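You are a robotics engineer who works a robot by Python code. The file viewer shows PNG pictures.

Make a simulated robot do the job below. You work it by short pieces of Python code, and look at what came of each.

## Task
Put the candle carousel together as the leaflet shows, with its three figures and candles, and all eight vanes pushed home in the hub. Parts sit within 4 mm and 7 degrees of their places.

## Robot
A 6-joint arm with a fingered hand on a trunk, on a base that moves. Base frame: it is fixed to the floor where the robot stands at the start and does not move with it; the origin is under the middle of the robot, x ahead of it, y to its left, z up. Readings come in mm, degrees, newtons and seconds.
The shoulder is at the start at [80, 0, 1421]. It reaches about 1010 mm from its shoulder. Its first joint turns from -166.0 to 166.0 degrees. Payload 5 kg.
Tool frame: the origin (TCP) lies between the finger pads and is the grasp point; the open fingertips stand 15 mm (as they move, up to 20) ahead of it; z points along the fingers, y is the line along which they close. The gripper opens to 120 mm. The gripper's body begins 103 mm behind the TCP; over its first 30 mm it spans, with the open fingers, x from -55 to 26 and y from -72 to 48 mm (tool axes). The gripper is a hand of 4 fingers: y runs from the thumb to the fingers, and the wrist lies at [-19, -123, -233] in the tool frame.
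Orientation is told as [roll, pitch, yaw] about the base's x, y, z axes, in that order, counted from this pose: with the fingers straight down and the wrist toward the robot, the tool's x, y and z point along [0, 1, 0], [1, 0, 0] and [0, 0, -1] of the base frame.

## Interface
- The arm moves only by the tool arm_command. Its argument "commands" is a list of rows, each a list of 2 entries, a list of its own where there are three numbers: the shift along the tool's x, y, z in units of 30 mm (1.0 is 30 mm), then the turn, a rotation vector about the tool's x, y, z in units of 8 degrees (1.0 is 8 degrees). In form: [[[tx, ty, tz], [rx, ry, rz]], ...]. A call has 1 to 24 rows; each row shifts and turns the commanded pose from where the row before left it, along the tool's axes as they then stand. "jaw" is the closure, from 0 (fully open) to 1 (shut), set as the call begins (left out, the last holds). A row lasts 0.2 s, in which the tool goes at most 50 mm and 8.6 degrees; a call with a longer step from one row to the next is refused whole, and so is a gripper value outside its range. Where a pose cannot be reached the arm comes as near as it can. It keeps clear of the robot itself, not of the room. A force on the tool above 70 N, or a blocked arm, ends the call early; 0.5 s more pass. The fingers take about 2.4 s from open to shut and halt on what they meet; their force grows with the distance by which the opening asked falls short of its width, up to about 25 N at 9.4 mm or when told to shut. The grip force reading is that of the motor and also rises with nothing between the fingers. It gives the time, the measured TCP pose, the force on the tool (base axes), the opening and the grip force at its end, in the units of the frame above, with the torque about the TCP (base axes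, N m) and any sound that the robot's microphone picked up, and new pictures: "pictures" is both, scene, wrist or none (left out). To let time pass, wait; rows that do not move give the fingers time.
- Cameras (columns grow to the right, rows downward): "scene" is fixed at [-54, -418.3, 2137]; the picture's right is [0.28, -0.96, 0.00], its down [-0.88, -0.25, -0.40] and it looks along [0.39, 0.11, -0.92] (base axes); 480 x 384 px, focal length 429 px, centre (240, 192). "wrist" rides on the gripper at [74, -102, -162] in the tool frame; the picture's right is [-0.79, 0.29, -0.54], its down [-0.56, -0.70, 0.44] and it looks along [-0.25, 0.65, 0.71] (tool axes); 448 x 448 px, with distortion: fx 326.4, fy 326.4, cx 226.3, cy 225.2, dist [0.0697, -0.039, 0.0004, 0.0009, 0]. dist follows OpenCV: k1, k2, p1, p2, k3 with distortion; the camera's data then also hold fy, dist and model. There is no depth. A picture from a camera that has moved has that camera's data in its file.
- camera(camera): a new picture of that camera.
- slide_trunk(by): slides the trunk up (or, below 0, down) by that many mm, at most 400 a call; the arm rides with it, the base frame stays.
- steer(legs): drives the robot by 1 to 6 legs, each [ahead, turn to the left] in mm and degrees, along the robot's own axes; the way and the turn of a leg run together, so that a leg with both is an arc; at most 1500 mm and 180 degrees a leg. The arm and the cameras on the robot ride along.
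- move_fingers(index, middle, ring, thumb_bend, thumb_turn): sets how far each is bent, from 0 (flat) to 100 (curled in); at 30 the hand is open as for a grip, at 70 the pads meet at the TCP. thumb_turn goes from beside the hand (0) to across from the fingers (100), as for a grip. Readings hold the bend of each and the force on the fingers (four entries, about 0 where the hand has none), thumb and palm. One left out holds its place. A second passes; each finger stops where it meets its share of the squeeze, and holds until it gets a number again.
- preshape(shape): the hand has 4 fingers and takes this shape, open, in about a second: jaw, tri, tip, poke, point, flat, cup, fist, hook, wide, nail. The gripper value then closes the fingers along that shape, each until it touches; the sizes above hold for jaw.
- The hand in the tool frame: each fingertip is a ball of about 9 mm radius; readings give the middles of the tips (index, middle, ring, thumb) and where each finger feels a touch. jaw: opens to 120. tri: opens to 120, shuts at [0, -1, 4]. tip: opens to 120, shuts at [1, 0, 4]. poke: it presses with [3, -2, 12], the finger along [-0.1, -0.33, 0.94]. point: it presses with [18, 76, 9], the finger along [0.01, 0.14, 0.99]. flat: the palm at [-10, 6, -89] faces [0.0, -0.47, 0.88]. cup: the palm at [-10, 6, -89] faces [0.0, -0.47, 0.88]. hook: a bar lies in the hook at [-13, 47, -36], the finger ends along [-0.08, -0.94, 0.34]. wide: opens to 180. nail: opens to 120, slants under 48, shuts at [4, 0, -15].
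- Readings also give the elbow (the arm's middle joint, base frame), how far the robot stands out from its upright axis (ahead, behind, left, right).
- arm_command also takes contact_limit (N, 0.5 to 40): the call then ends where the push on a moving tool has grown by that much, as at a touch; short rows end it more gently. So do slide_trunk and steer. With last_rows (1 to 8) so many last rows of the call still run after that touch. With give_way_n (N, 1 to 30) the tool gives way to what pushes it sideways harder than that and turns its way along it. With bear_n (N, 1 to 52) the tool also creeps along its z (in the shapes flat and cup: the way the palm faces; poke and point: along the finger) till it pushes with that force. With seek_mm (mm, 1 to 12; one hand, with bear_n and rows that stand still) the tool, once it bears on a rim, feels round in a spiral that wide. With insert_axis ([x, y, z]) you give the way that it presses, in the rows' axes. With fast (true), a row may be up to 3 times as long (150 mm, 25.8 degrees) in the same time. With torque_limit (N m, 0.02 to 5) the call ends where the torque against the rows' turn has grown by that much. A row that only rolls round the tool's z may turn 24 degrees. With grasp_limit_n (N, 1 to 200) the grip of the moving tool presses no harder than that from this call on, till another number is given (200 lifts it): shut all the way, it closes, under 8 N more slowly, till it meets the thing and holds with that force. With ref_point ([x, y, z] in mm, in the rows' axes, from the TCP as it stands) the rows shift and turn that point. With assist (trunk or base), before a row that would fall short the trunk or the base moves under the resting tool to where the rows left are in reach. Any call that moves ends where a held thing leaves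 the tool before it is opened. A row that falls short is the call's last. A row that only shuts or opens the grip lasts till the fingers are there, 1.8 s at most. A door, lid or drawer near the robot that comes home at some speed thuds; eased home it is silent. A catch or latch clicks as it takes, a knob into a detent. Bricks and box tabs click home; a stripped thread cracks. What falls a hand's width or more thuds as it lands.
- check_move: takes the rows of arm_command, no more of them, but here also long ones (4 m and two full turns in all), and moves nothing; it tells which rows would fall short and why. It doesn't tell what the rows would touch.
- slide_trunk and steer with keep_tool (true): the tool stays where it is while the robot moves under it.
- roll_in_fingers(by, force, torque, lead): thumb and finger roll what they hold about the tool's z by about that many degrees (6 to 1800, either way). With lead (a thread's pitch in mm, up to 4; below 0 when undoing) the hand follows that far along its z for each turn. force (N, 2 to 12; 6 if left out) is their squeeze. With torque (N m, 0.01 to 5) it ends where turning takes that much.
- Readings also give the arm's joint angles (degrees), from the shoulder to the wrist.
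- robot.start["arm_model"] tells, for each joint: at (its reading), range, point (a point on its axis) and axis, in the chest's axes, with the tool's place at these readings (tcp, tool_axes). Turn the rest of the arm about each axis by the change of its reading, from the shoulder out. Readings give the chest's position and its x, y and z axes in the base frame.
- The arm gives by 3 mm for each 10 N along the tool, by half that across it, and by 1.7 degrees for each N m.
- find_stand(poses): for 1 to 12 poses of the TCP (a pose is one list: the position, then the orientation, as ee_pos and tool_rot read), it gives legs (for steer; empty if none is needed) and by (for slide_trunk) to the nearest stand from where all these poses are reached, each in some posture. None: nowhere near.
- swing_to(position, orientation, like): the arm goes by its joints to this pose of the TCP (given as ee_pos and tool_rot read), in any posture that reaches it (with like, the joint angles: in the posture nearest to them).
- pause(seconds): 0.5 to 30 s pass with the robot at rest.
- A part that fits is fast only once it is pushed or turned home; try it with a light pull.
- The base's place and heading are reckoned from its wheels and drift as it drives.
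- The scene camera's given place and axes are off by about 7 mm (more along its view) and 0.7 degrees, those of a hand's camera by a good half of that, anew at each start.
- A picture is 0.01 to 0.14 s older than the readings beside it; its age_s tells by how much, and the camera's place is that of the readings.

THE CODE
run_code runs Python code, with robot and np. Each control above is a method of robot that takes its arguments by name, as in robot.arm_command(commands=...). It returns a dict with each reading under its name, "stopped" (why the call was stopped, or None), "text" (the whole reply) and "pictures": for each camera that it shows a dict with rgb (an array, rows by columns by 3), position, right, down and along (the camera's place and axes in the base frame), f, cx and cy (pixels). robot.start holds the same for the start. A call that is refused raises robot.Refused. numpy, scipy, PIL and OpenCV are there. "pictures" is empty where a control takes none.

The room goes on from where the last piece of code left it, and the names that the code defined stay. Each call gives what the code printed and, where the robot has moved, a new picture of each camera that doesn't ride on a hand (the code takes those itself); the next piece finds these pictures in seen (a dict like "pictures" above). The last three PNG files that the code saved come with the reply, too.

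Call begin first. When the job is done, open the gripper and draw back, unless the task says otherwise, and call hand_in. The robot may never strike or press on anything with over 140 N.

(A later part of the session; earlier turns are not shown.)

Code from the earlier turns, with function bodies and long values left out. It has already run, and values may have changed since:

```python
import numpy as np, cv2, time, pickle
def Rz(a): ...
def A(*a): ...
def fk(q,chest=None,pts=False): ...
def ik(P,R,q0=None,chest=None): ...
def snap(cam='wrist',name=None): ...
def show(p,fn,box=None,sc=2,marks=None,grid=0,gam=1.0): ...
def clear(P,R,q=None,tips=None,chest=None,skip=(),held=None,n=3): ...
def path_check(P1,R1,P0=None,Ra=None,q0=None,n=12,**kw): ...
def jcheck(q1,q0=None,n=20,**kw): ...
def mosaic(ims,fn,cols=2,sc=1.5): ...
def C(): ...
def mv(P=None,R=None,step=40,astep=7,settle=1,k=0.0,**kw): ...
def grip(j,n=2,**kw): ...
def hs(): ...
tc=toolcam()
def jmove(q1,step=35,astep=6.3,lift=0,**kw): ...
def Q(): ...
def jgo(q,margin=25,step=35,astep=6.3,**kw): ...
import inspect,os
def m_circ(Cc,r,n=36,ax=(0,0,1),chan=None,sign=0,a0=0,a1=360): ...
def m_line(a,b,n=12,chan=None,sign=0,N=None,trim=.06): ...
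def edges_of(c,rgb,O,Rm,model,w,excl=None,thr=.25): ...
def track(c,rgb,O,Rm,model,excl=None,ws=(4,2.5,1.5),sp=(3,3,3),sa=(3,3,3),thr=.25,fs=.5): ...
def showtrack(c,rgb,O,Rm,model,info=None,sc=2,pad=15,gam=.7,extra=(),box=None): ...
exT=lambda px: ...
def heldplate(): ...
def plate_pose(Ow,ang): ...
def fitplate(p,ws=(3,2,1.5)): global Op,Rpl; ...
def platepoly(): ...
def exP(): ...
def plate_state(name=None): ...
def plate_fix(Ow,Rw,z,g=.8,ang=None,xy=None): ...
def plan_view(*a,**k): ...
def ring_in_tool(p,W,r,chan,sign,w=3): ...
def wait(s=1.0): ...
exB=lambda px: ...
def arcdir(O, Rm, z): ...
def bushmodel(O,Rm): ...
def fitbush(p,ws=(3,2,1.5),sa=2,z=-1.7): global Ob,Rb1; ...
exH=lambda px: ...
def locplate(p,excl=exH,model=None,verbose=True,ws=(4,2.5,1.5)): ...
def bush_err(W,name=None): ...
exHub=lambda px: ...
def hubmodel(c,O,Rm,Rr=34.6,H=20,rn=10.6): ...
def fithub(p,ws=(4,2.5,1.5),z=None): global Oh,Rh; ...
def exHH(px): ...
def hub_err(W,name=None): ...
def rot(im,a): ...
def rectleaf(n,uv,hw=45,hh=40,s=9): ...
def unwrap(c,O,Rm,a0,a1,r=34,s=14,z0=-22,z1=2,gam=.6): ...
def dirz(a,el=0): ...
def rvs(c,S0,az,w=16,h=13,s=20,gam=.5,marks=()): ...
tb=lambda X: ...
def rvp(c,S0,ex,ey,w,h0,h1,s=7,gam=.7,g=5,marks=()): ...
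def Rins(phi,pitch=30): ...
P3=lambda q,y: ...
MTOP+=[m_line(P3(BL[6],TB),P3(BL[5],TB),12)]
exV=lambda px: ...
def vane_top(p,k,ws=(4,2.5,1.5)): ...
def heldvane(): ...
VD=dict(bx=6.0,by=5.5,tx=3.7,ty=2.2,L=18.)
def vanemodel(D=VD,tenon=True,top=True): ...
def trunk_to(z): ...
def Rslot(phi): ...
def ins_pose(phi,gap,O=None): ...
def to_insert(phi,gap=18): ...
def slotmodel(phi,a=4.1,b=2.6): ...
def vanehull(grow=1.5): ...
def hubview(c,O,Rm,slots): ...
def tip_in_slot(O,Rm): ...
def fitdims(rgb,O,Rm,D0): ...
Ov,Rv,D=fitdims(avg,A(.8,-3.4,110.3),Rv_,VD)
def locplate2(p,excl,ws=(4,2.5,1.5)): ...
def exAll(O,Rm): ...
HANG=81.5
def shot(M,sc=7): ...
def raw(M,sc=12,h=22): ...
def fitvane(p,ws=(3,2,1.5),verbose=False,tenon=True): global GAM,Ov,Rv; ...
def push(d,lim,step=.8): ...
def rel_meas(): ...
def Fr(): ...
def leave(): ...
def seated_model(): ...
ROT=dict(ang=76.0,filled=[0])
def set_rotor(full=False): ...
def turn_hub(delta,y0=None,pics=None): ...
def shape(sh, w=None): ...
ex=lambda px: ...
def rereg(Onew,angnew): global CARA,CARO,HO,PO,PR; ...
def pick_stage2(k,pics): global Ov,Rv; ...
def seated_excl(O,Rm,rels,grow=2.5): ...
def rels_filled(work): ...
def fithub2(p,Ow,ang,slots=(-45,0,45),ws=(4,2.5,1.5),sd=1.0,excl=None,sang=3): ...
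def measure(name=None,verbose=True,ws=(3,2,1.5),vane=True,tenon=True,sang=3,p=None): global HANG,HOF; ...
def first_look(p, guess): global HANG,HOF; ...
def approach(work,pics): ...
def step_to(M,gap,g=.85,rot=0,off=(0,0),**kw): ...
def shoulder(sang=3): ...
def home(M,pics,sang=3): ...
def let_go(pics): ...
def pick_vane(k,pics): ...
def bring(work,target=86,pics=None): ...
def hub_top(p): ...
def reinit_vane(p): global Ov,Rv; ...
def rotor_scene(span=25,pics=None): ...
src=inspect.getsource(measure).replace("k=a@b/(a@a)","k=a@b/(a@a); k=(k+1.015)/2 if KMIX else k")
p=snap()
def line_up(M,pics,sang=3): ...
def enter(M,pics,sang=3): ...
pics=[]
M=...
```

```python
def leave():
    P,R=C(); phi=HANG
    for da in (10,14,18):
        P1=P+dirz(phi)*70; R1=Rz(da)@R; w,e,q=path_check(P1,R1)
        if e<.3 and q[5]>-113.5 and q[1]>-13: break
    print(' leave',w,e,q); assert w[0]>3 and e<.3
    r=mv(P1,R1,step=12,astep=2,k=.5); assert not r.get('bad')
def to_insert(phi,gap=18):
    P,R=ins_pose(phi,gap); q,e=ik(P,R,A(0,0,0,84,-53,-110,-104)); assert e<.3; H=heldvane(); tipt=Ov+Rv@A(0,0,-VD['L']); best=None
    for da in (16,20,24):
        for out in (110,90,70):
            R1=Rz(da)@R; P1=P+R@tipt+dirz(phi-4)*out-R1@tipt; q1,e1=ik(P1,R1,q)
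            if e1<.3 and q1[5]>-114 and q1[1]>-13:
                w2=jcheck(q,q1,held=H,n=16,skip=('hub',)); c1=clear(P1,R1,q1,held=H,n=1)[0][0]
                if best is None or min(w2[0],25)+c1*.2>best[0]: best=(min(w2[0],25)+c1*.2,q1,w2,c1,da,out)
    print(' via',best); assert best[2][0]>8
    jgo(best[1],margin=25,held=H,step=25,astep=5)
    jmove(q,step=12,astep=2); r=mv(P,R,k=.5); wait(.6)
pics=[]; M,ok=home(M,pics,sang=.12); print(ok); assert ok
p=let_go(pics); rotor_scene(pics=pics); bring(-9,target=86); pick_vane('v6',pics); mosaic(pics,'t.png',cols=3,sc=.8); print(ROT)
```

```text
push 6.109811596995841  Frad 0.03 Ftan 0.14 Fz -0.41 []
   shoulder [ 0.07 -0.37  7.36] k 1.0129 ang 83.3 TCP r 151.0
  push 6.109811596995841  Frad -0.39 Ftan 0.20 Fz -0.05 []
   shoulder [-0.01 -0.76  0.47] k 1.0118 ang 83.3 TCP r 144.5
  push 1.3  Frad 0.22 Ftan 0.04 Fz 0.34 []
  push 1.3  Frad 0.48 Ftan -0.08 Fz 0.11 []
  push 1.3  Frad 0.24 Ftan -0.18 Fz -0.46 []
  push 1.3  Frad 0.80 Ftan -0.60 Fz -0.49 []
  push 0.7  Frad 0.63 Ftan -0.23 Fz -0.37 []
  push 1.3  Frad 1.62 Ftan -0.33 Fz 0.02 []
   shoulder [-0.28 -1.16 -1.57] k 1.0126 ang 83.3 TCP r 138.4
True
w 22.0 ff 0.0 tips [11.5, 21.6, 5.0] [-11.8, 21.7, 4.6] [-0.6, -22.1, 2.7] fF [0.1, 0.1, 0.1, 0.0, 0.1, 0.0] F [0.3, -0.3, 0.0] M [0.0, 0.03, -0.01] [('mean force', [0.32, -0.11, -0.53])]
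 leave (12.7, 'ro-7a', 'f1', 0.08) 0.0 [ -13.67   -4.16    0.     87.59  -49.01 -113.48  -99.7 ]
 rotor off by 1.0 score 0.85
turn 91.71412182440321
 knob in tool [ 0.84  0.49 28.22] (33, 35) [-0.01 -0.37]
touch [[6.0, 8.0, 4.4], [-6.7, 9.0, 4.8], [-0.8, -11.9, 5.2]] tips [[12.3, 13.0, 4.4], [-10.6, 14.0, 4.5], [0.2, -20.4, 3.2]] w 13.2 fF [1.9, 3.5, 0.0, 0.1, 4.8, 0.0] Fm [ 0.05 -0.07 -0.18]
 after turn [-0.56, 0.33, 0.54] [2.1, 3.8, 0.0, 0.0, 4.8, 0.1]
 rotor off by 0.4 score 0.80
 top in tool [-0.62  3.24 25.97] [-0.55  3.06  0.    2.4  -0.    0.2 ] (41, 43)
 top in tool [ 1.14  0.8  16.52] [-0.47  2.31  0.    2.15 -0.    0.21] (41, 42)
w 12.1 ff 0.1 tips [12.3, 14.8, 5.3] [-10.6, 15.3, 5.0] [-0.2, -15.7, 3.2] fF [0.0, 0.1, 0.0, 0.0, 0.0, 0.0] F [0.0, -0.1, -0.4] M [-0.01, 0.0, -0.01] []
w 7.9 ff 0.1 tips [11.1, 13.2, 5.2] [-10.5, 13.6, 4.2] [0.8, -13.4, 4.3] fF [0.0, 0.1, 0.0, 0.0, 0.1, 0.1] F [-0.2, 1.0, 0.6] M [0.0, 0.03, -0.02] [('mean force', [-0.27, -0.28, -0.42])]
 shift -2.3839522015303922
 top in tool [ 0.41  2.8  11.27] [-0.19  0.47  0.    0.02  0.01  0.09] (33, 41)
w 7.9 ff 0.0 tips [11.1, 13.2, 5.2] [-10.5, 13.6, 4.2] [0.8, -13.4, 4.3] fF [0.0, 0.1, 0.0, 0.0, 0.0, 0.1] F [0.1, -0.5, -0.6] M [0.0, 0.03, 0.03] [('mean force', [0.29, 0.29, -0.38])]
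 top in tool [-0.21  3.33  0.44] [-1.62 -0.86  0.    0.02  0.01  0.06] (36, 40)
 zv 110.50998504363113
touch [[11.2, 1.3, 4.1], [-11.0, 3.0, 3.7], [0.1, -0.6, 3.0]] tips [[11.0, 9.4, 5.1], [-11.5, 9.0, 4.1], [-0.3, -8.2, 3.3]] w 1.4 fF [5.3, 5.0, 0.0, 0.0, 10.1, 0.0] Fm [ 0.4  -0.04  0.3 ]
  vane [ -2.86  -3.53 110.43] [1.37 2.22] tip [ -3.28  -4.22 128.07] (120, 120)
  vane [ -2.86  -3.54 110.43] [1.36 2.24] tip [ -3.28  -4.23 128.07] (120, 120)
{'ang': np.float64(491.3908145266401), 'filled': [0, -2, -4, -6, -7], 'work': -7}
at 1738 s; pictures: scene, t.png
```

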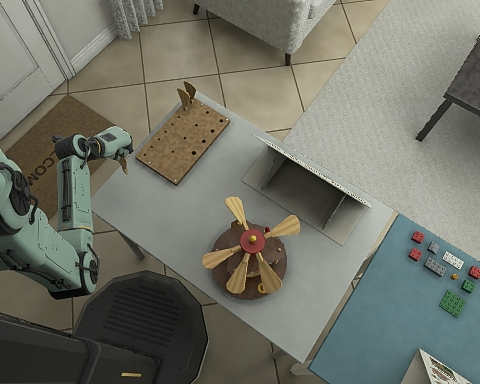

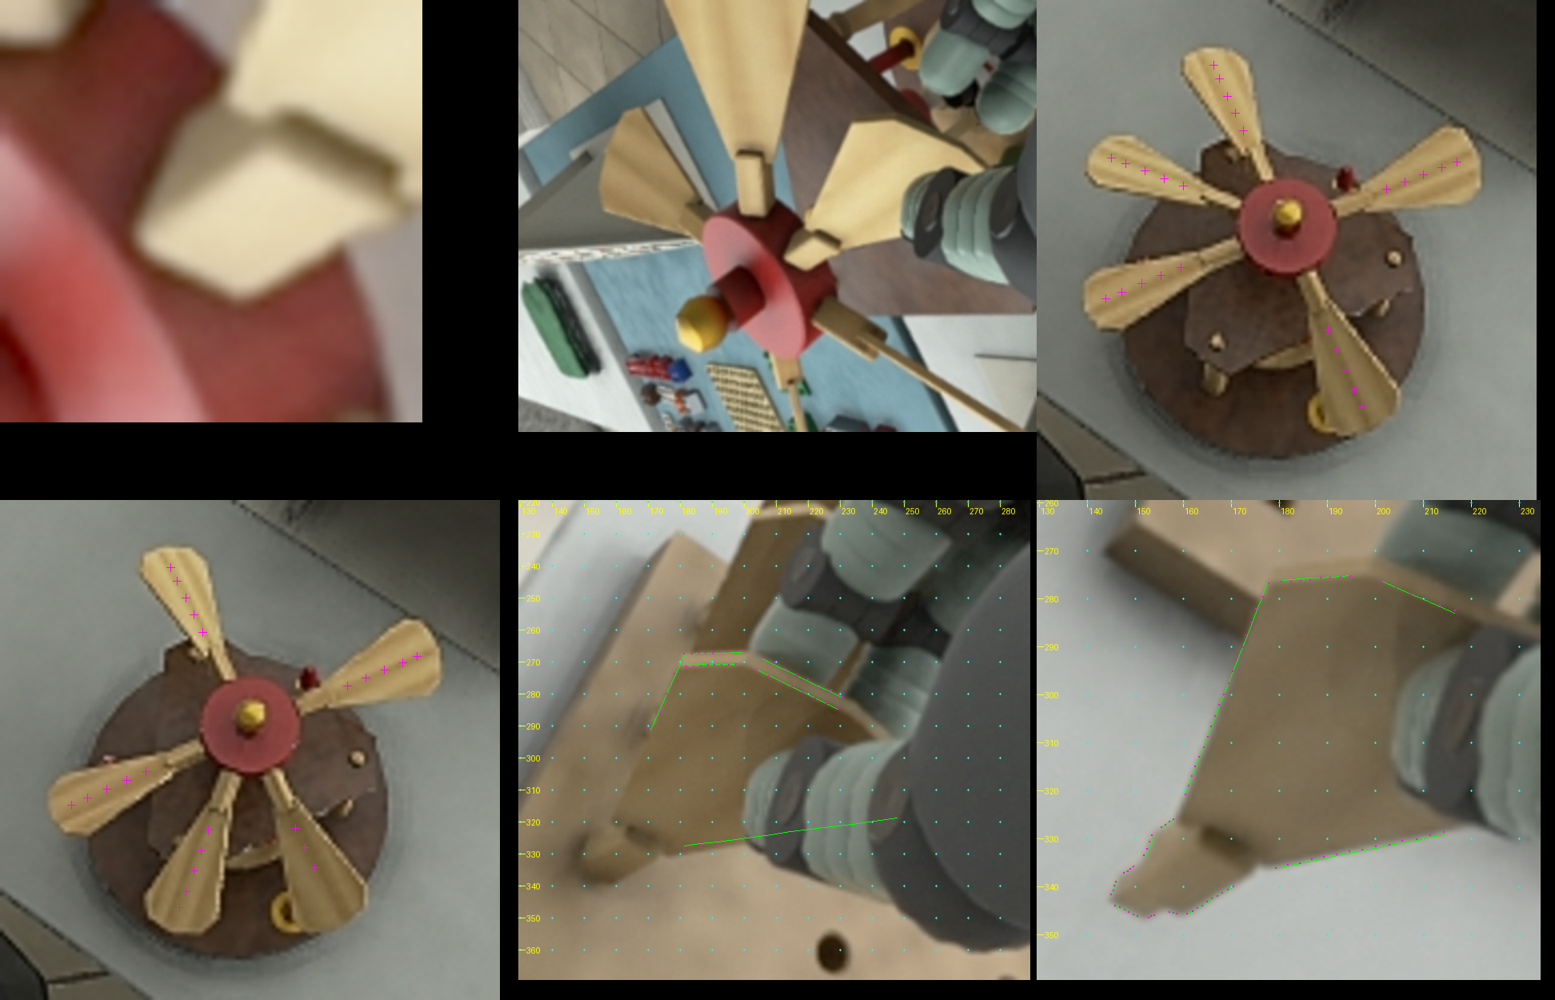

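```python
pics=[]; M=approach(-9,pics); M=line_up(M,pics,sang=.12)
if np.abs(M['tip'][:2]).max()<.6: M,r=enter(M,pics,sang=.12)
mosaic(pics,'t.png',cols=3,sc=1)
```

```text
phi 86.3908145266401
 via None
Traceback (most recent call last):
  File "code224", line 1, in <module>
    pics=[]; M=approach(-9,pics); M=line_up(M,pics,sang=.12)
               ~~~~~~~~^^^^^^^^^
  File "code211", line 43, in approach
    set_rotor(); to_insert(phi,gap=22)
                 ~~~~~~~~~^^^^^^^^^^^^
  File "code223", line 16, in to_insert
    print(' via',best); assert best[2][0]>8
                               ~~~~^^^
TypeError: 'NoneType' object is not subscriptable
at 1738 s; pictures: none, as the robot has not moved
```

```python
def find_via(q,H):
    out=[]; rng=np.random.default_rng(0)
    for i in range(60):
        q1=q+A(rng.uniform(-22,-12),rng.uniform(-9,0),0,rng.uniform(-3,10),rng.uniform(-8,8),rng.uniform(0,9),rng.uniform(-8,8))
        if q1[1]<-12.5: continue
        P1,R1=fk(q1); c1=clear(P1,R1,q1,held=H,n=1)[0][0]
        if c1<25: continue
        w2=jcheck(q,q1,held=H,n=10,skip=('hub',)); out.append((min(w2[0],22)+min(c1,50)*.1,q1,w2,c1))
    out.sort(key=lambda x:-x[0]); return out
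def to_insert(phi,gap=18):
    P,R=ins_pose(phi,gap); q,e=ik(P,R,A(0,0,0,84,-53,-110,-104)); assert e<.3; H=heldvane()
    best=find_via(q,H)[0]; print(' via',best); assert best[2][0]>8
    jgo(best[1],margin=25,held=H,step=25,astep=5)
    jmove(q,step=12,astep=2); r=mv(P,R,k=.5); wait(.6)
pics=[]; M=approach(-9,pics); M=line_up(M,pics,sang=.12)
if np.abs(M['tip'][:2]).max()<.6: M,r=enter(M,pics,sang=.12)
mosaic(pics,'t.png',cols=3,sc=1)
```

```text
phi 86.3908145266401
 via (18.5, array([ -22.05,   -4.81,    0.  ,   84.88,  -45.66, -107.23,  -96.64]), (13.5, 'ro-2b', 'held', 1.0), 53.3)
 slot at 87.3908145266401 dark 36 111
 tip [ 4.86 -0.16 23.  ] rot [ 0.29 -1.7   1.69] ang 86.4 k 1.0116 hub [ 0.09 -1.8  -0.13] tilt [-1.7  0.7] n (111, 117) (30, 31) (103, 118) Ov [ 0.97 -3.23] dP [-0.5 -1.2  0.4]
 tip [ 4.89 -0.09 23.18] rot [ 0.24 -1.65  1.76] ang 86.4 k 1.0115 hub [ 0.01 -1.88 -0.15] tilt [-1.7  0.7] n (107, 115) (30, 31) (104, 118) Ov [ 0.95 -3.2 ] dP [-0.5 -1.1  0.5]
 tip [ 1.56  0.32 18.55] rot [-0.15 -0.47 -0.01] ang 86.5 k 1.0113 hub [-0.31 -1.73 -0.24] tilt [-1.7  0.8] n (106, 118) (23, 25) (91, 111) Ov [ 1.11 -3.27] dP [-0.3 -1.   0.4]
 tip [ 1.5   0.35 18.59] rot [-0.18 -0.59 -0.01] ang 86.6 k 1.0112 hub [-0.3  -1.74 -0.27] tilt [-1.7  0.7] n (106, 116) (23, 25) (91, 110) Ov [ 1.13 -3.28] dP [-0.3 -0.9  0.3]
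[  -3.7   -5.1    0.    89.4  -50.6 -109.1 -102.4]
 tip [ 0.04  0.67 10.93] rot [0.17 0.04 0.12] ang 86.6 k 1.0113 hub [-0.04 -1.78 -0.23] tilt [-1.8  0.6] n (110, 116) (24, 24) (99, 109) Ov [ 1.06 -3.25] dP [-1.6 -1.2  0. ]
 tip [-2.17 -0.86  7.65] rot [-1.13  1.26 -0.04] ang 86.5 k 1.0116 hub [-0.23 -1.86 -0.11] tilt [-1.6  0.7] n (106, 113) (22, 23) (95, 106) Ov [-0.93 -2.05] dP [-1.1 -1.1 -0.3]
 tip [-0.91 -1.01  1.85] rot [-0.99  1.11  0.22] ang 86.5 k 1.0113 hub [ 0.05 -1.71 -0.26] tilt [-1.8  0.3] n (93, 105) (21, 22) (97, 106) Ov [-0.99 -1.99] dP [-1.  -1.2  0.4]
 tip [ 0.32 -0.06  3.69] rot [-1.19  1.32  0.03] ang 86.5 k 1.0125 hub [-0.24 -1.62  0.03] tilt [-1.7  0.7] n (94, 107) (19, 20) (97, 106) Ov [-1.02 -1.97] dP [-0.8 -1.   0. ]
 tip [-0.24 -0.97  2.71] rot [-1.65  1.21  0.11] ang 86.5 k 1.0123 hub [-0.03 -1.72 -0.01] tilt [-1.6  0.7] n (92, 103) (21, 22) (95, 109) Ov [-1.1  -1.06] dP [-0.2 -0.9  0.2]
 tip [-0.17 -0.88  2.87] rot [-1.61  1.24  0.09] ang 86.4 k 1.0118 hub [-0.2  -1.82 -0.09] tilt [-1.6  0.7] n (95, 105) (19, 21) (95, 110) Ov [-1.07 -1.04] dP [-0.2 -0.9  0.1]
 tip [ 0.12 -0.34  2.08] rot [-1.66  1.25  0.04] ang 86.4 k 1.0115 hub [-0.19 -1.78 -0.18] tilt [-1.7  0.7] n (92, 100) (18, 20) (94, 109) Ov [-1.06 -1.03] dP [-1.3 -1.4  0.2]
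 enter Fr 0.02
 tip [ 0.29  0.31 -5.09] rot [-0.97  0.99  0.16] ang 86.4 k 1.0121 hub [-0.06 -1.71 -0.05] tilt [-1.6  0.7] n (95, 101) (15, 15) (55, 61) Ov [-0.88 -0.84] dP [ 0.2  0.4 -0.4]
at 1760 s; pictures: scene, t.png
```

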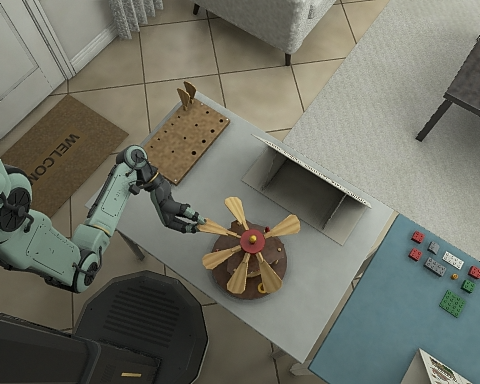

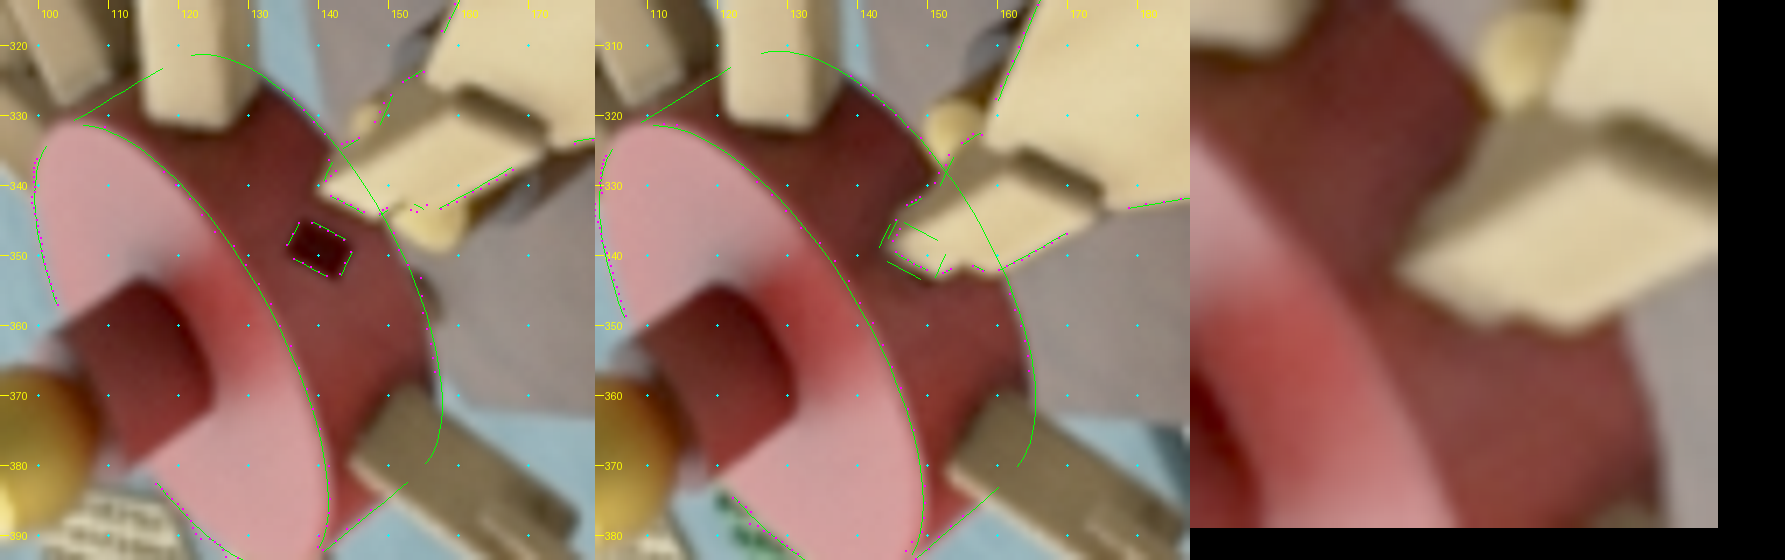

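```python
pics=[]; M,ok=home(M,pics,sang=.12); print(ok); assert ok
p=let_go(pics); rotor_scene(pics=pics); bring(-11,target=86); pick_vane('v7',pics); mosaic(pics,'t.png',cols=3,sc=.8); print(ROT)
```

```text
push 6.285447397053673  Frad -0.15 Ftan 0.07 Fz -0.20 []
   shoulder [1.22 0.38 8.55] k 1.0121 ang 86.4 TCP r 151.7
  push 6.285447397053673  Frad 0.78 Ftan -0.05 Fz -0.17 []
   shoulder [ 0.18 -0.55  3.11] k 1.0091 ang 86.4 TCP r 144.3
  push 0.7  Frad 0.53 Ftan -0.12 Fz -0.47 []
  push 1.3  Frad 0.38 Ftan 0.49 Fz -0.18 []
  push 1.3  Frad 0.21 Ftan -0.23 Fz -0.26 []
  push 1.3  Frad 0.52 Ftan 0.37 Fz -0.15 []
  push 1.3  Frad 0.44 Ftan 0.07 Fz -0.47 []
  push 1.3  Frad 1.87 Ftan 0.10 Fz -0.22 []
   shoulder [ 0.05 -0.4  -0.55] k 1.0076 ang 86.4 TCP r 138.5
True
w 23.7 ff 0.1 tips [11.7, 21.3, 4.4] [-10.8, 20.8, 3.8] [-0.6, -23.4, 3.6] fF [0.1, 0.0, 0.1, 0.1, 0.0, 0.0] F [0.1, -0.1, -0.1] M [0.03, 0.01, 0.01] [('mean force', [0.0, 0.17, 0.09])]
 leave (9.1, 'ro-9a', 'f0', 0.08) 0.0 [ -16.62   -8.95    0.     93.61  -49.64 -111.31 -101.12]
 rotor off by 0.7 score 0.82
turn 88.92241154098656
 knob in tool [ 0.12 -0.12 28.44] (27, 35) [-0.06  0.28]
touch [[5.8, 10.9, 5.1], [-8.0, 11.0, 5.0], [-0.8, -10.4, 4.9]] tips [[11.8, 14.8, 5.5], [-11.0, 16.7, 5.1], [-0.1, -17.4, 4.1]] w 14.3 fF [2.1, 3.4, 0.0, 0.1, 5.0, 0.0] Fm [ 0.05  0.28 -0.14]
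 after turn [-0.03, -0.2, 0.02] [2.3, 3.7, 0.0, 0.0, 5.0, 0.0]
 rotor off by -0.5 score 0.80
 top in tool [-0.49  1.9  26.77] [0.24 1.21 0.   1.9  0.   0.07] (42, 43)
 top in tool [ 0.63  1.1  19.27] [-0.04 -0.93  0.    0.03  0.01  0.08] (37, 42)
w 11.6 ff 0.0 tips [10.8, 15.6, 5.5] [-11.5, 14.6, 3.7] [-0.5, -15.4, 3.7] fF [0.0, 0.1, 0.1, 0.0, 0.0, 0.1] F [0.1, -0.2, 0.9] M [0.01, 0.01, 0.01] []
w 9.2 ff 0.0 tips [11.2, 13.6, 4.5] [-10.8, 12.6, 3.8] [0.2, -14.0, 3.4] fF [0.0, 0.0, 0.0, 0.1, 0.0, 0.0] F [0.1, 0.4, 0.0] M [-0.01, 0.04, -0.03] [('mean force', [-0.18, -0.37, -0.4])]
 shift -1.9478890848809838
 top in tool [1.28 1.86 8.8 ] [-1.89  0.21  0.    0.02  0.01  0.02] (34, 40)
w 9.2 ff 0.1 tips [11.2, 13.6, 4.5] [-10.8, 12.6, 3.8] [0.2, -14.0, 3.4] fF [0.1, 0.0, 0.1, 0.0, 0.0, 0.0] F [0.7, 0.4, 0.3] M [-0.03, -0.02, 0.0] [('mean force', [-0.13, -0.15, -0.15])]
 top in tool [ 0.18  2.43 -1.02] [-0.98  0.22  0.    0.02  0.    0.06] (36, 40)
 zv 109.11149889974828
touch [[11.4, 1.0, 4.1], [-11.8, 1.0, 4.1], [0.2, -2.2, 2.8]] tips [[10.8, 7.0, 3.9], [-12.2, 8.1, 4.1], [0.2, -9.8, 3.2]] w 2.1 fF [5.3, 4.9, 0.1, 0.0, 9.8, 0.0] Fm [ 0.38  0.   -0.14]
  vane [  0.74  -4.73 109.03] [-0.47  2.41] tip [  0.88  -5.47 126.67] (117, 120)
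  vane [  0.74  -4.73 109.03] [-0.49  2.4 ] tip [  0.9   -5.47 126.67] (120, 120)
{'ang': np.float64(580.4814384249453), 'filled': [0, -2, -4, -6, -7, -9], 'work': -9}
at 1851 s; pictures: scene, t.png
```

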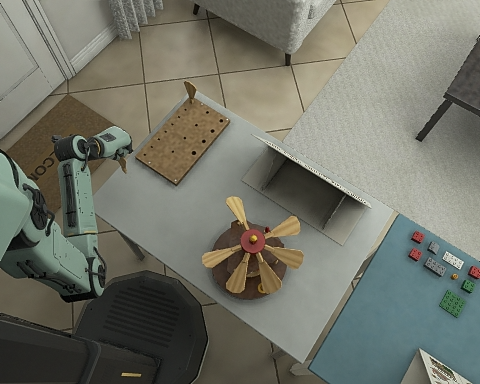

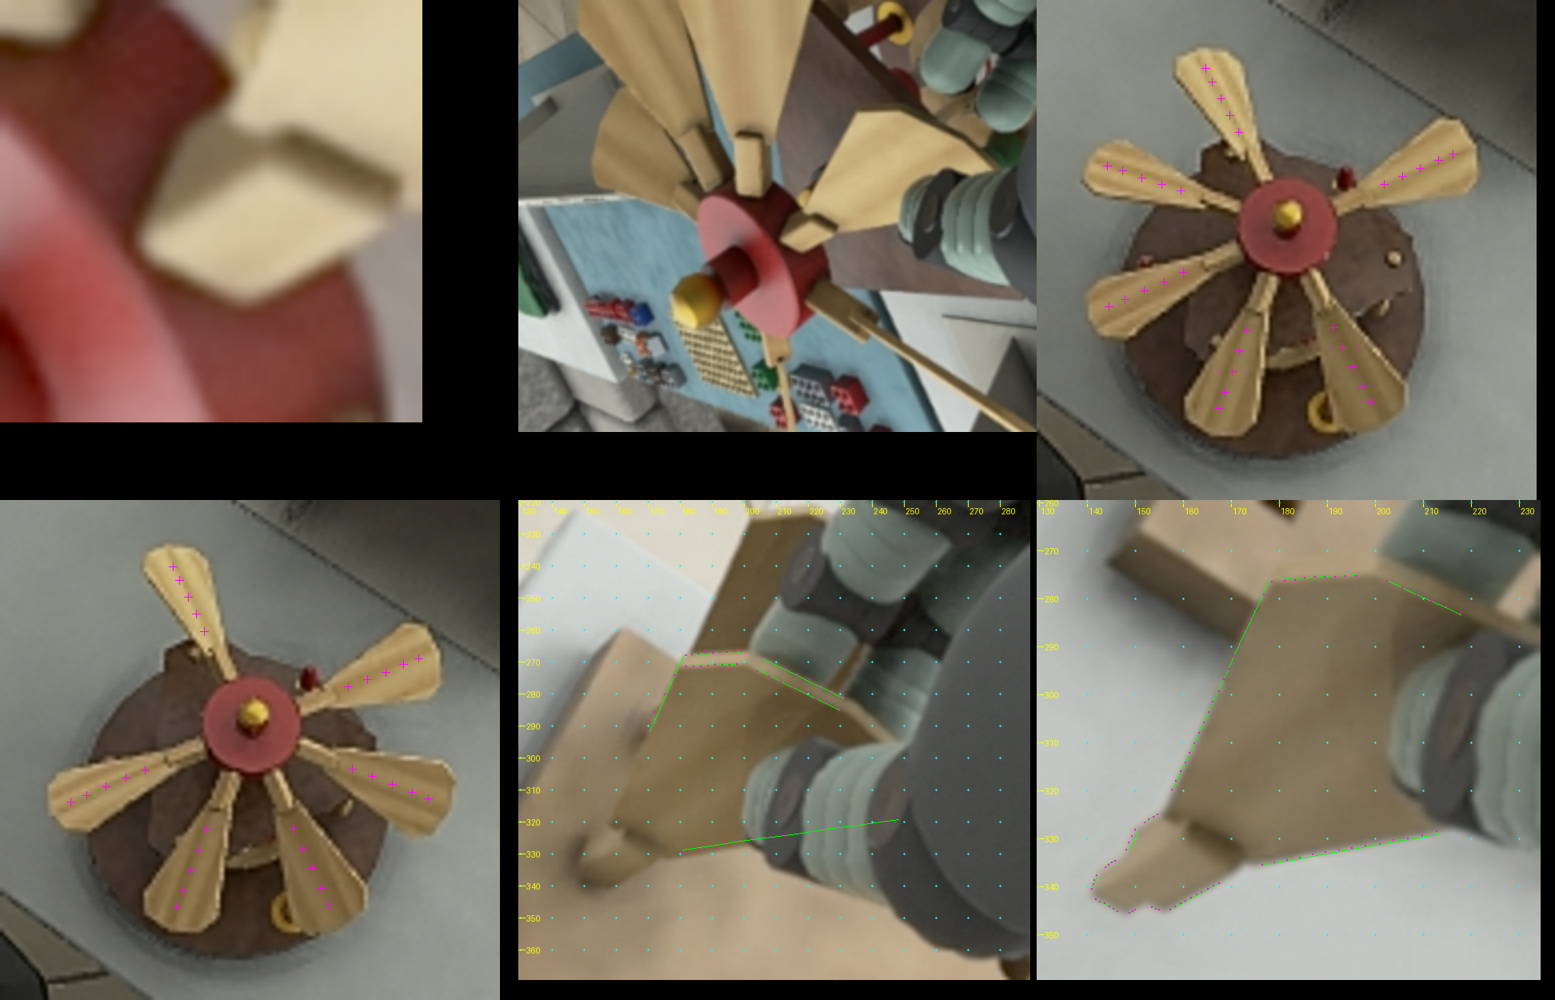

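```python
pics=[]; M=approach(-11,pics); M=line_up(M,pics,sang=.12)
if np.abs(M['tip'][:2]).max()<.6: M,r=enter(M,pics,sang=.12)
mosaic(pics,'t.png',cols=3,sc=1)
```

```text
phi 85.48143842494528
 via (18.5, array([ -21.79,   -4.73,    0.  ,   85.11,  -45.03, -106.54,  -97.44]), (13.5, 'ro-2b', 'held', 1.0), 55.0)
 slot at 86.48143842494528 dark 40 115
 tip [-1.85 -1.82 22.96] rot [1.14 0.2  0.31] ang 85.6 k 1.0105 hub [ 0.35 -2.57 -0.14] tilt [-0.5 -1.5] n (113, 121) (29, 30) (97, 106) Ov [-0.78 -4.42] dP [-1.4 -0.8 -1.1]
 tip [-1.78 -1.84 23.  ] rot [1.13 0.25 0.27] ang 85.6 k 1.0104 hub [ 0.33 -2.61 -0.15] tilt [-0.4 -1.5] n (111, 122) (30, 31) (97, 106) Ov [-0.77 -4.4 ] dP [-1.4 -0.9 -1.1]
 tip [ 0.42  0.38 19.63] rot [-0.49 -0.4   0.15] ang 85.8 k 1.0095 hub [ 0.24 -3.09 -0.24] tilt [-0.5 -1.1] n (103, 115) (24, 25) (84, 106) Ov [-0.67 -4.43] dP [-1.3 -1.1 -0.1]
 tip [ 0.39  0.35 19.65] rot [-0.46 -0.33  0.04] ang 85.7 k 1.0093 hub [ 0.24 -3.16 -0.26] tilt [-0.4 -1.1] n (107, 119) (23, 24) (85, 106) Ov [-0.71 -4.41] dP [-1.3 -1.2 -0.1]
[  -2.6   -3.8    0.    88.8  -49.8 -110.5 -103.8]
 tip [ 0.84  0.37 12.28] rot [ 0.16 -0.64  0.28] ang 85.7 k 1.0089 hub [ 0.21 -3.33 -0.28] tilt [-0.6 -1.1] n (101, 110) (22, 24) (96, 106) Ov [ 0.48 -4.93] dP [-0.  -1.8  0.7]
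 tip [-0.39  0.48  3.96] rot [ 0.45 -0.79  0.06] ang 85.8 k 1.0092 hub [ 0.65 -2.68 -0.44] tilt [-0.3 -1.3] n (94, 109) (19, 20) (93, 107) Ov [ 0.53 -5.1 ] dP [-1.  -0.9  0.2]
 tip [-1.49  0.14  4.43] rot [ 0.33 -0.03  0.14] ang 85.8 k 1.0087 hub [ 0.74 -2.89 -0.51] tilt [-0.4 -1.4] n (100, 111) (19, 19) (93, 106) Ov [-0.45 -4.81] dP [-0.9 -0.6  0.3]
 tip [0.58 0.25 4.44] rot [0.26 0.01 0.09] ang 85.7 k 1.0102 hub [ 0.14 -3.05 -0.06] tilt [-0.5 -1.3] n (99, 109) (17, 17) (95, 106) Ov [-0.44 -4.77] dP [-1.   0.2 -0.5]
 tip [ 0.22 -0.76  2.32] rot [ 0.21 -0.04  0.29] ang 85.7 k 1.0082 hub [ 0.54 -3.3  -0.44] tilt [-0.6 -1.3] n (99, 104) (21, 21) (94, 106) Ov [-0.44 -4.78] dP [-0.8 -0.9  0.5]
 tip [-0.2   0.18  2.01] rot [0.09 0.06 0.12] ang 85.7 k 1.0087 hub [ 0.42 -3.19 -0.38] tilt [-0.5 -1.2] n (93, 101) (19, 19) (93, 106) Ov [-0.45 -4.78] dP [-1.  -0.9  0.3]
 enter Fr -0.15
 tip [ 0.13  0.29 -4.27] rot [-0.14  0.04  0.87] ang 85.7 k 1.0088 hub [-0.07 -3.01 -0.38] tilt [-1.2 -0.6] n (86, 97) (19, 19) (53, 55) Ov [-0.07 -5.09] dP [-1.2 -1.5  0.3]
at 1873 s; pictures: scene, t.png
```

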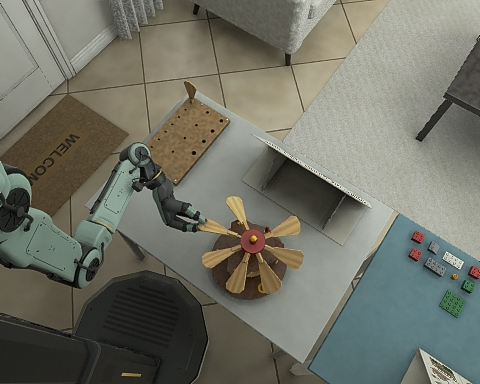

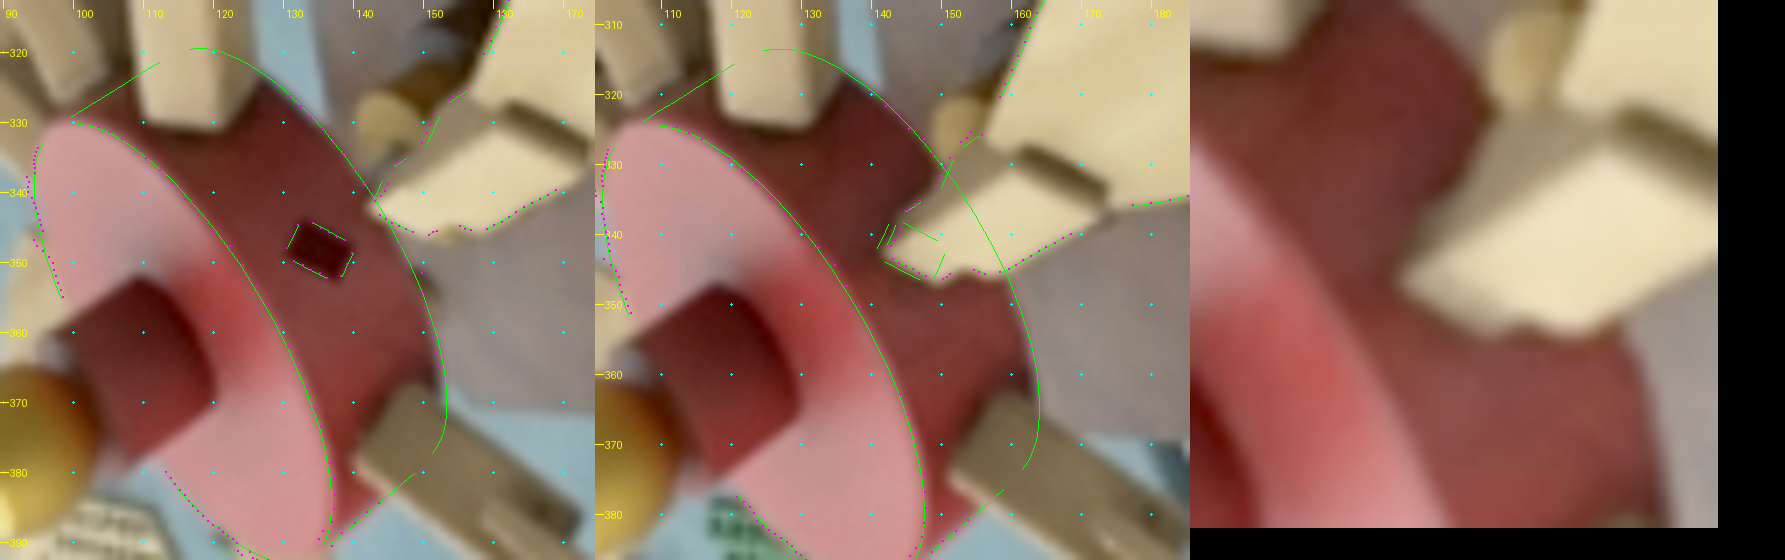

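```python
pics=[]; M,ok=home(M,pics,sang=.12); print(ok); assert ok
p=let_go(pics); rotor_scene(pics=pics); bring(-13,target=86); pick_vane('v8',pics); mosaic(pics,'t.png',cols=3,sc=.8); print(ROT)
```

```text
push 6.6935218890471635  Frad 0.07 Ftan -0.11 Fz 0.03 []
   shoulder [1.23 0.61 7.63] k 1.0116 ang 85.7 TCP r 147.9
  push 6.6935218890471635  Frad 0.49 Ftan 0.12 Fz -0.20 []
   shoulder [0.93 0.28 2.39] k 1.0068 ang 85.7 TCP r 140.6
  push 1.3  Frad 0.62 Ftan 0.22 Fz 0.32 []
  push 1.3  Frad 0.93 Ftan 0.08 Fz 0.05 []
  push 0.7  Frad 1.96 Ftan 0.04 Fz -0.36 []
   shoulder [ 0.14 -0.04  0.64] k 1.0088 ang 85.7 TCP r 138.0
True
w 24.3 ff 0.1 tips [10.8, 20.9, 5.3] [-11.8, 20.9, 3.9] [0.2, -21.7, 2.0] fF [0.0, 0.0, 0.1, 0.0, 0.0, 0.0] F [0.1, -0.8, -0.5] M [-0.02, 0.02, 0.0] [('mean force', [0.04, 0.14, -0.14])]
 leave (7.3, 'ro-11a', 'f0', 0.08) 0.0 [ -15.75   -7.41    0.     92.06  -48.99 -112.31 -101.77]
 rotor off by -0.0 score 0.80
turn 90.29238505153137
 knob in tool [ 0.77  0.81 27.51] (35, 36) [0.05 0.12]
touch [[5.2, 9.0, 4.6], [-7.2, 10.8, 5.6], [-1.2, -10.0, 4.0]] tips [[11.5, 13.8, 4.0], [-11.3, 17.0, 5.2], [-0.2, -18.1, 4.6]] w 14.8 fF [1.3, 3.2, 0.0, 0.0, 4.1, 0.1] Fm [-0.08  0.17  0.46]
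 after turn [0.08, 0.24, 0.29] [1.1, 3.7, 0.0, 0.0, 4.3, 0.0]
 rotor off by -2.1 score 0.85
 top in tool [-0.3   1.02 25.2 ] [-1.21 -0.88  0.    0.04  0.01 -0.27] (19, 27)
Traceback (most recent call last):
  File "code228", line 2, in <module>
    p=let_go(pics); rotor_scene(pics=pics); bring(-13,target=86); pick_vane('v8',pics); mosaic(pics,'t.png',cols=3,sc=.8); print(ROT)
                                                                  ~~~~~~~~~^^^^^^^^^^^
  File "code214", line 22, in pick_vane
    p=snap(); O,Rm,inf,t=vane_top(p,k,ws=(6,4,2.5,1.5)); assert inf['n'][0]>24 and np.abs(t[:2]).max()<6
                                                                ^^^^^^^^^^^^^^^^^^^^^^^^^^^^^^^^^^^^^^^^
AssertionError
at 1937 s; pictures: scene
```

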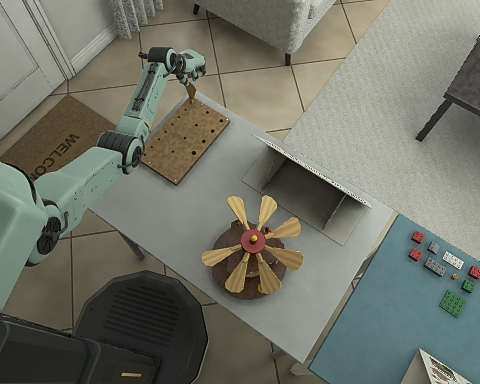

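```python
import inspect
print(C(), ROT, HANG)
```

```text
(array([850.79,  -5.42, 898.67]), array([[ 0.32,  0.95,  0.  ],
       [ 0.95, -0.32, -0.  ],
       [-0.  ,  0.  , -1.  ]])) {'ang': np.float64(668.8696363712419), 'filled': [0, -2, -4, -6, -7, -9, -11], 'work': -11} 85.74462226439023
at 1937 s; pictures: none, as the robot has not moved
```

```python
pics=[]
p=snap(); O,Rm,inf,t=vane_top(p,'v8',ws=(6,4,2.5,1.5))
a=showtrack(tc,p['rgb'],O,Rm,MTOP,inf,sc=4,box=(110,200,310,400))
print(type(a))
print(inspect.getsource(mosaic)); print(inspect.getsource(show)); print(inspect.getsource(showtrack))
```

```text
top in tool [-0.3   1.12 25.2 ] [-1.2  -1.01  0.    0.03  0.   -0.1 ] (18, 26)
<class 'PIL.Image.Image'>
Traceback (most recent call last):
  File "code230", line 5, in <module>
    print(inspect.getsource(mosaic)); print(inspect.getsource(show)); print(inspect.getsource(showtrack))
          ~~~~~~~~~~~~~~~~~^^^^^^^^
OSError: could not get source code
at 1937 s; pictures: none, as the robot has not moved
```

```python
a.save('a.png')
from PIL import Image
Image.fromarray(p['rgb']).resize((896,896),Image.BICUBIC).save('b.png')
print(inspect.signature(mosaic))
```

```text
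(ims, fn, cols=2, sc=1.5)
at 1937 s; pictures: a.png, b.png
```

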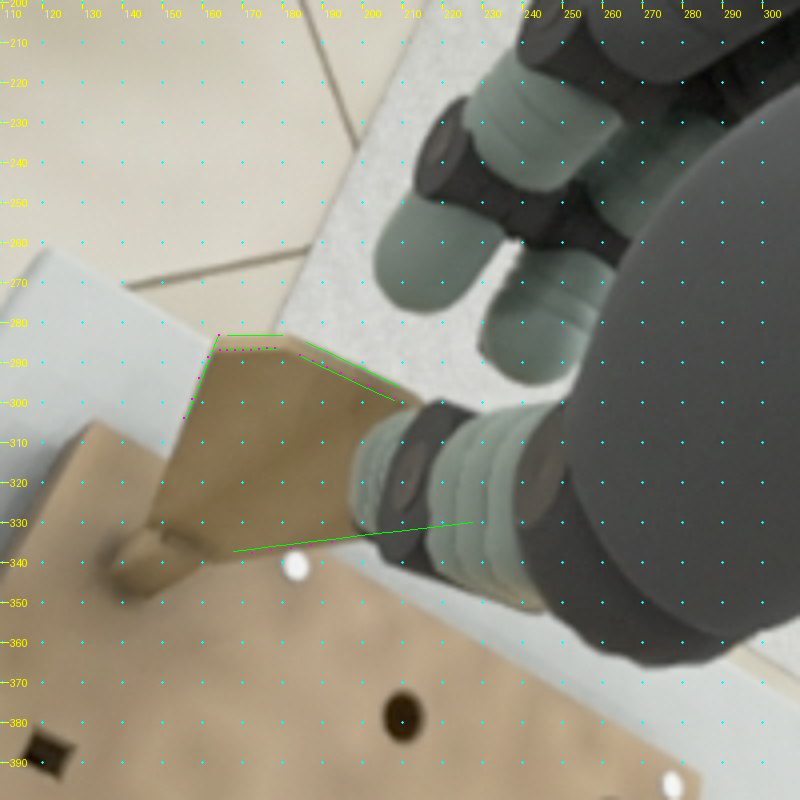

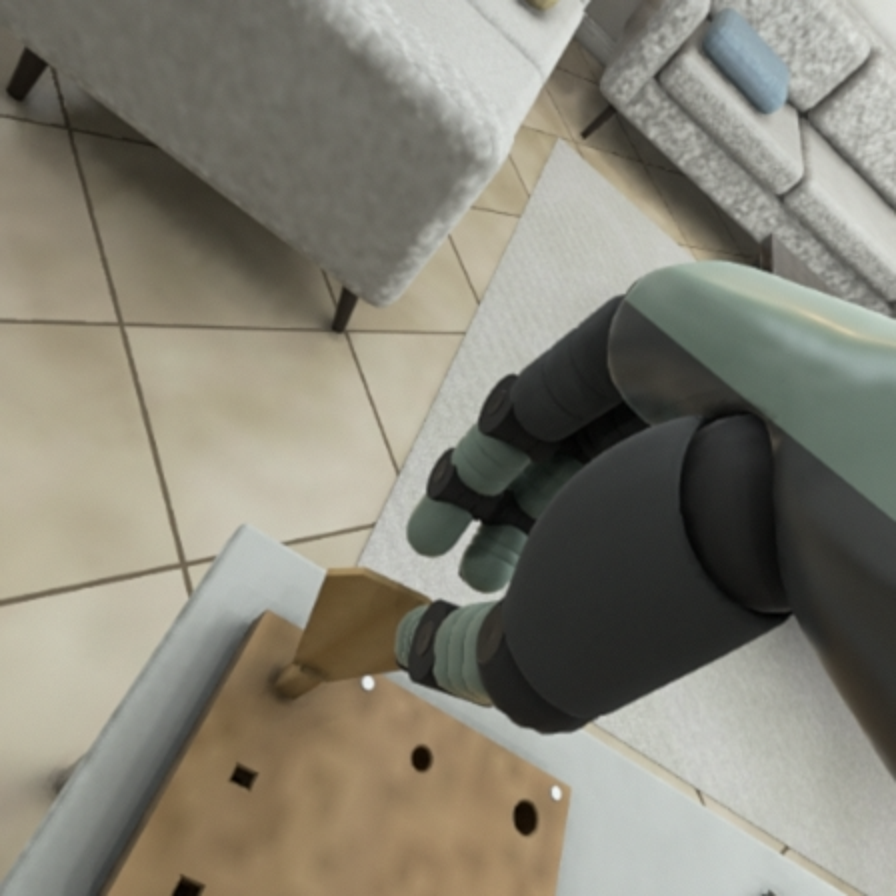

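```python
pics=[]; k='v8'
grip(1-12/120.,n=2); wait(.5)
P,R=C(); r=mv(P+R@A(t[0]-.3,t[1]-1.5,8),step=3,contact_limit=1.5); wait(.5); assert not r.get('bad')
p=snap(); O,Rm,inf,t=vane_top(p,k)
pics.append(showtrack(tc,p['rgb'],O,Rm,MTOP,inf,sc=4,box=(130,220,290,370)))
assert np.abs(t[:2]).max()<4 and 14<t[2]<20
P,R=C(); r=mv(P+R@A((t[0]-.3)*.7,(t[1]-1.5)*.7,t[2]-9.5),step=1.5,contact_limit=1.5); hs()
try:
    pick_stage2(k,pics)
finally:
    mosaic(pics,'a.png',cols=2,sc=1)
```

```text
top in tool [-0.26 -0.17 17.09] [-1.76 -1.86  0.    0.02  0.    0.03] (19, 25)
w 10.8 ff 0.1 tips [12.4, 14.5, 5.0] [-10.8, 15.4, 4.7] [0.8, -16.8, 4.1] fF [0.0, 0.0, 0.0, 0.1, 0.1, 0.0] F [0.9, 0.0, -0.1] M [0.0, 0.03, -0.01] []
w 6.9 ff 0.1 tips [12.0, 12.5, 4.9] [-11.3, 13.3, 4.4] [-0.1, -13.9, 3.8] fF [0.0, 0.0, 0.1, 0.1, 0.0, 0.0] F [0.2, 0.5, -0.8] M [-0.01, -0.03, -0.03] [('mean force', [0.01, 0.04, 0.38])]
 shift -0.9237561512135891
 top in tool [0.23 2.42 8.59] [-0.17 -0.56  0.    0.02  0.   -0.01] (25, 30)
w 6.9 ff 0.2 tips [12.0, 12.5, 4.9] [-11.3, 13.3, 4.4] [-0.1, -13.9, 3.8] fF [0.0, 0.1, 0.1, 0.0, 0.1, 0.1] F [0.0, 0.1, -0.6] M [-0.02, 0.01, 0.05] [('mean force', [-0.1, 0.06, -0.08])]
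 top in tool [ 0.92  1.93 -1.27] [0.41 0.05 0.   0.02 0.   0.03] (27, 30)
 zv 109.00039082883367
touch [[9.9, 1.4, 4.6], [-11.4, 2.8, 4.4], [0.4, -2.6, 3.4]] tips [[11.4, 6.8, 4.6], [-11.2, 8.9, 3.8], [0.0, -8.7, 3.2]] w 0.0 fF [5.5, 5.4, 0.0, 0.0, 10.9, 0.0] Fm [ 0.2   0.18 -0.12]
  vane [  0.11  -6.37 108.85] [0.28 3.13] tip [  0.02  -7.34 126.49] (105, 120)
  vane [  0.11  -6.38 108.85] [0.29 3.11] tip [  0.02  -7.34 126.49] (104, 120)
at 1959 s; pictures: scene, a.png
```

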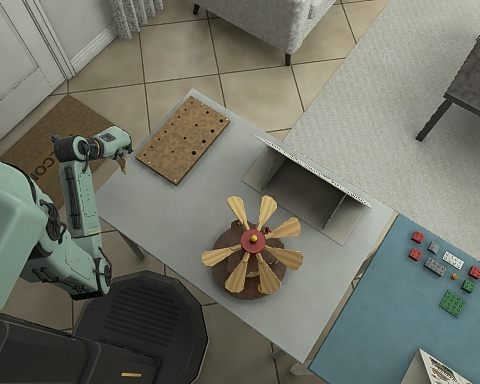

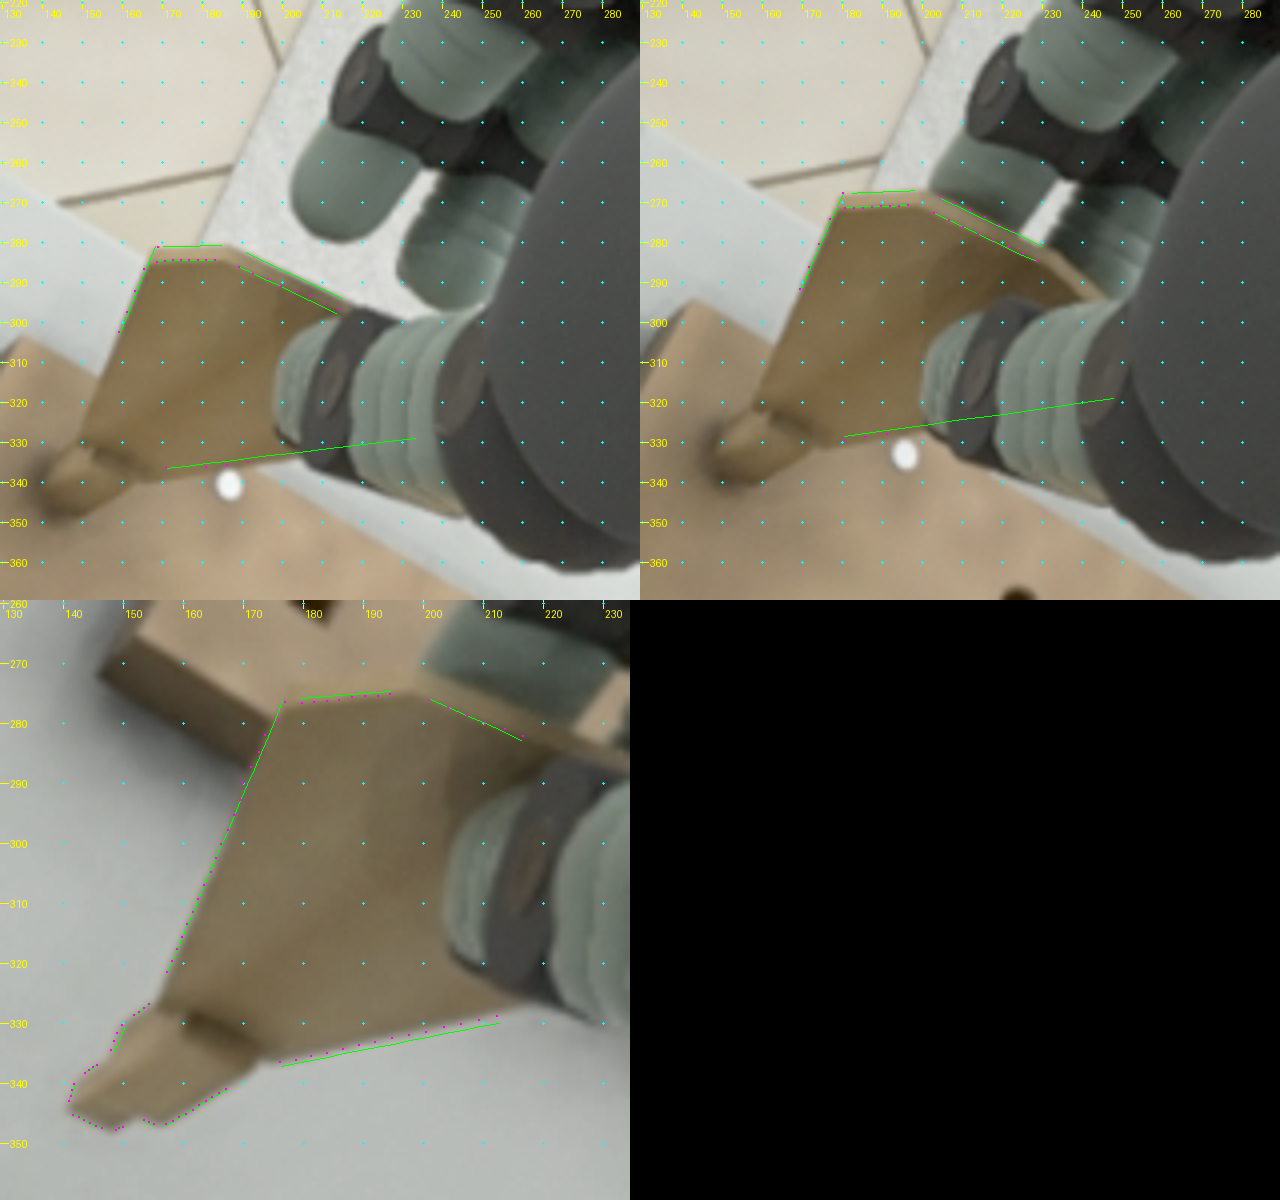

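```python
pics=[]
try:
    M=approach(-13,pics)
finally:
    if pics: mosaic(pics,'a.png',cols=2,sc=1)
```

```text
phi 83.86963637124188
 via (18.5, array([ -20.51,   -2.53,    0.  ,   82.51,  -44.19, -107.27,  -96.18]), (13.5, 'ro-4b', 'held', 1.0), 56.9)
 slot at 86.36963637124188 dark 34 99
 tip [-0.81 -1.82 22.06] rot [ 2.71 -1.42 -1.15] ang 84.6 k 1.0122 hub [ 0.62 -2.41  0.24] tilt [ 0.9 -2.4] n (105, 112) (27, 28) (92, 116) Ov [-0.07 -6.3 ] dP [-1.5 -1.9  0.5]
 tip [-0.79 -1.91 21.97] rot [ 2.85 -1.46 -1.02] ang 84.6 k 1.0123 hub [ 0.52 -2.38  0.26] tilt [ 0.8 -2.5] n (112, 116) (26, 27) (91, 116) Ov [-0.02 -6.31] dP [-1.5 -1.9  0.5]
at 1971 s; pictures: scene, a.png
```

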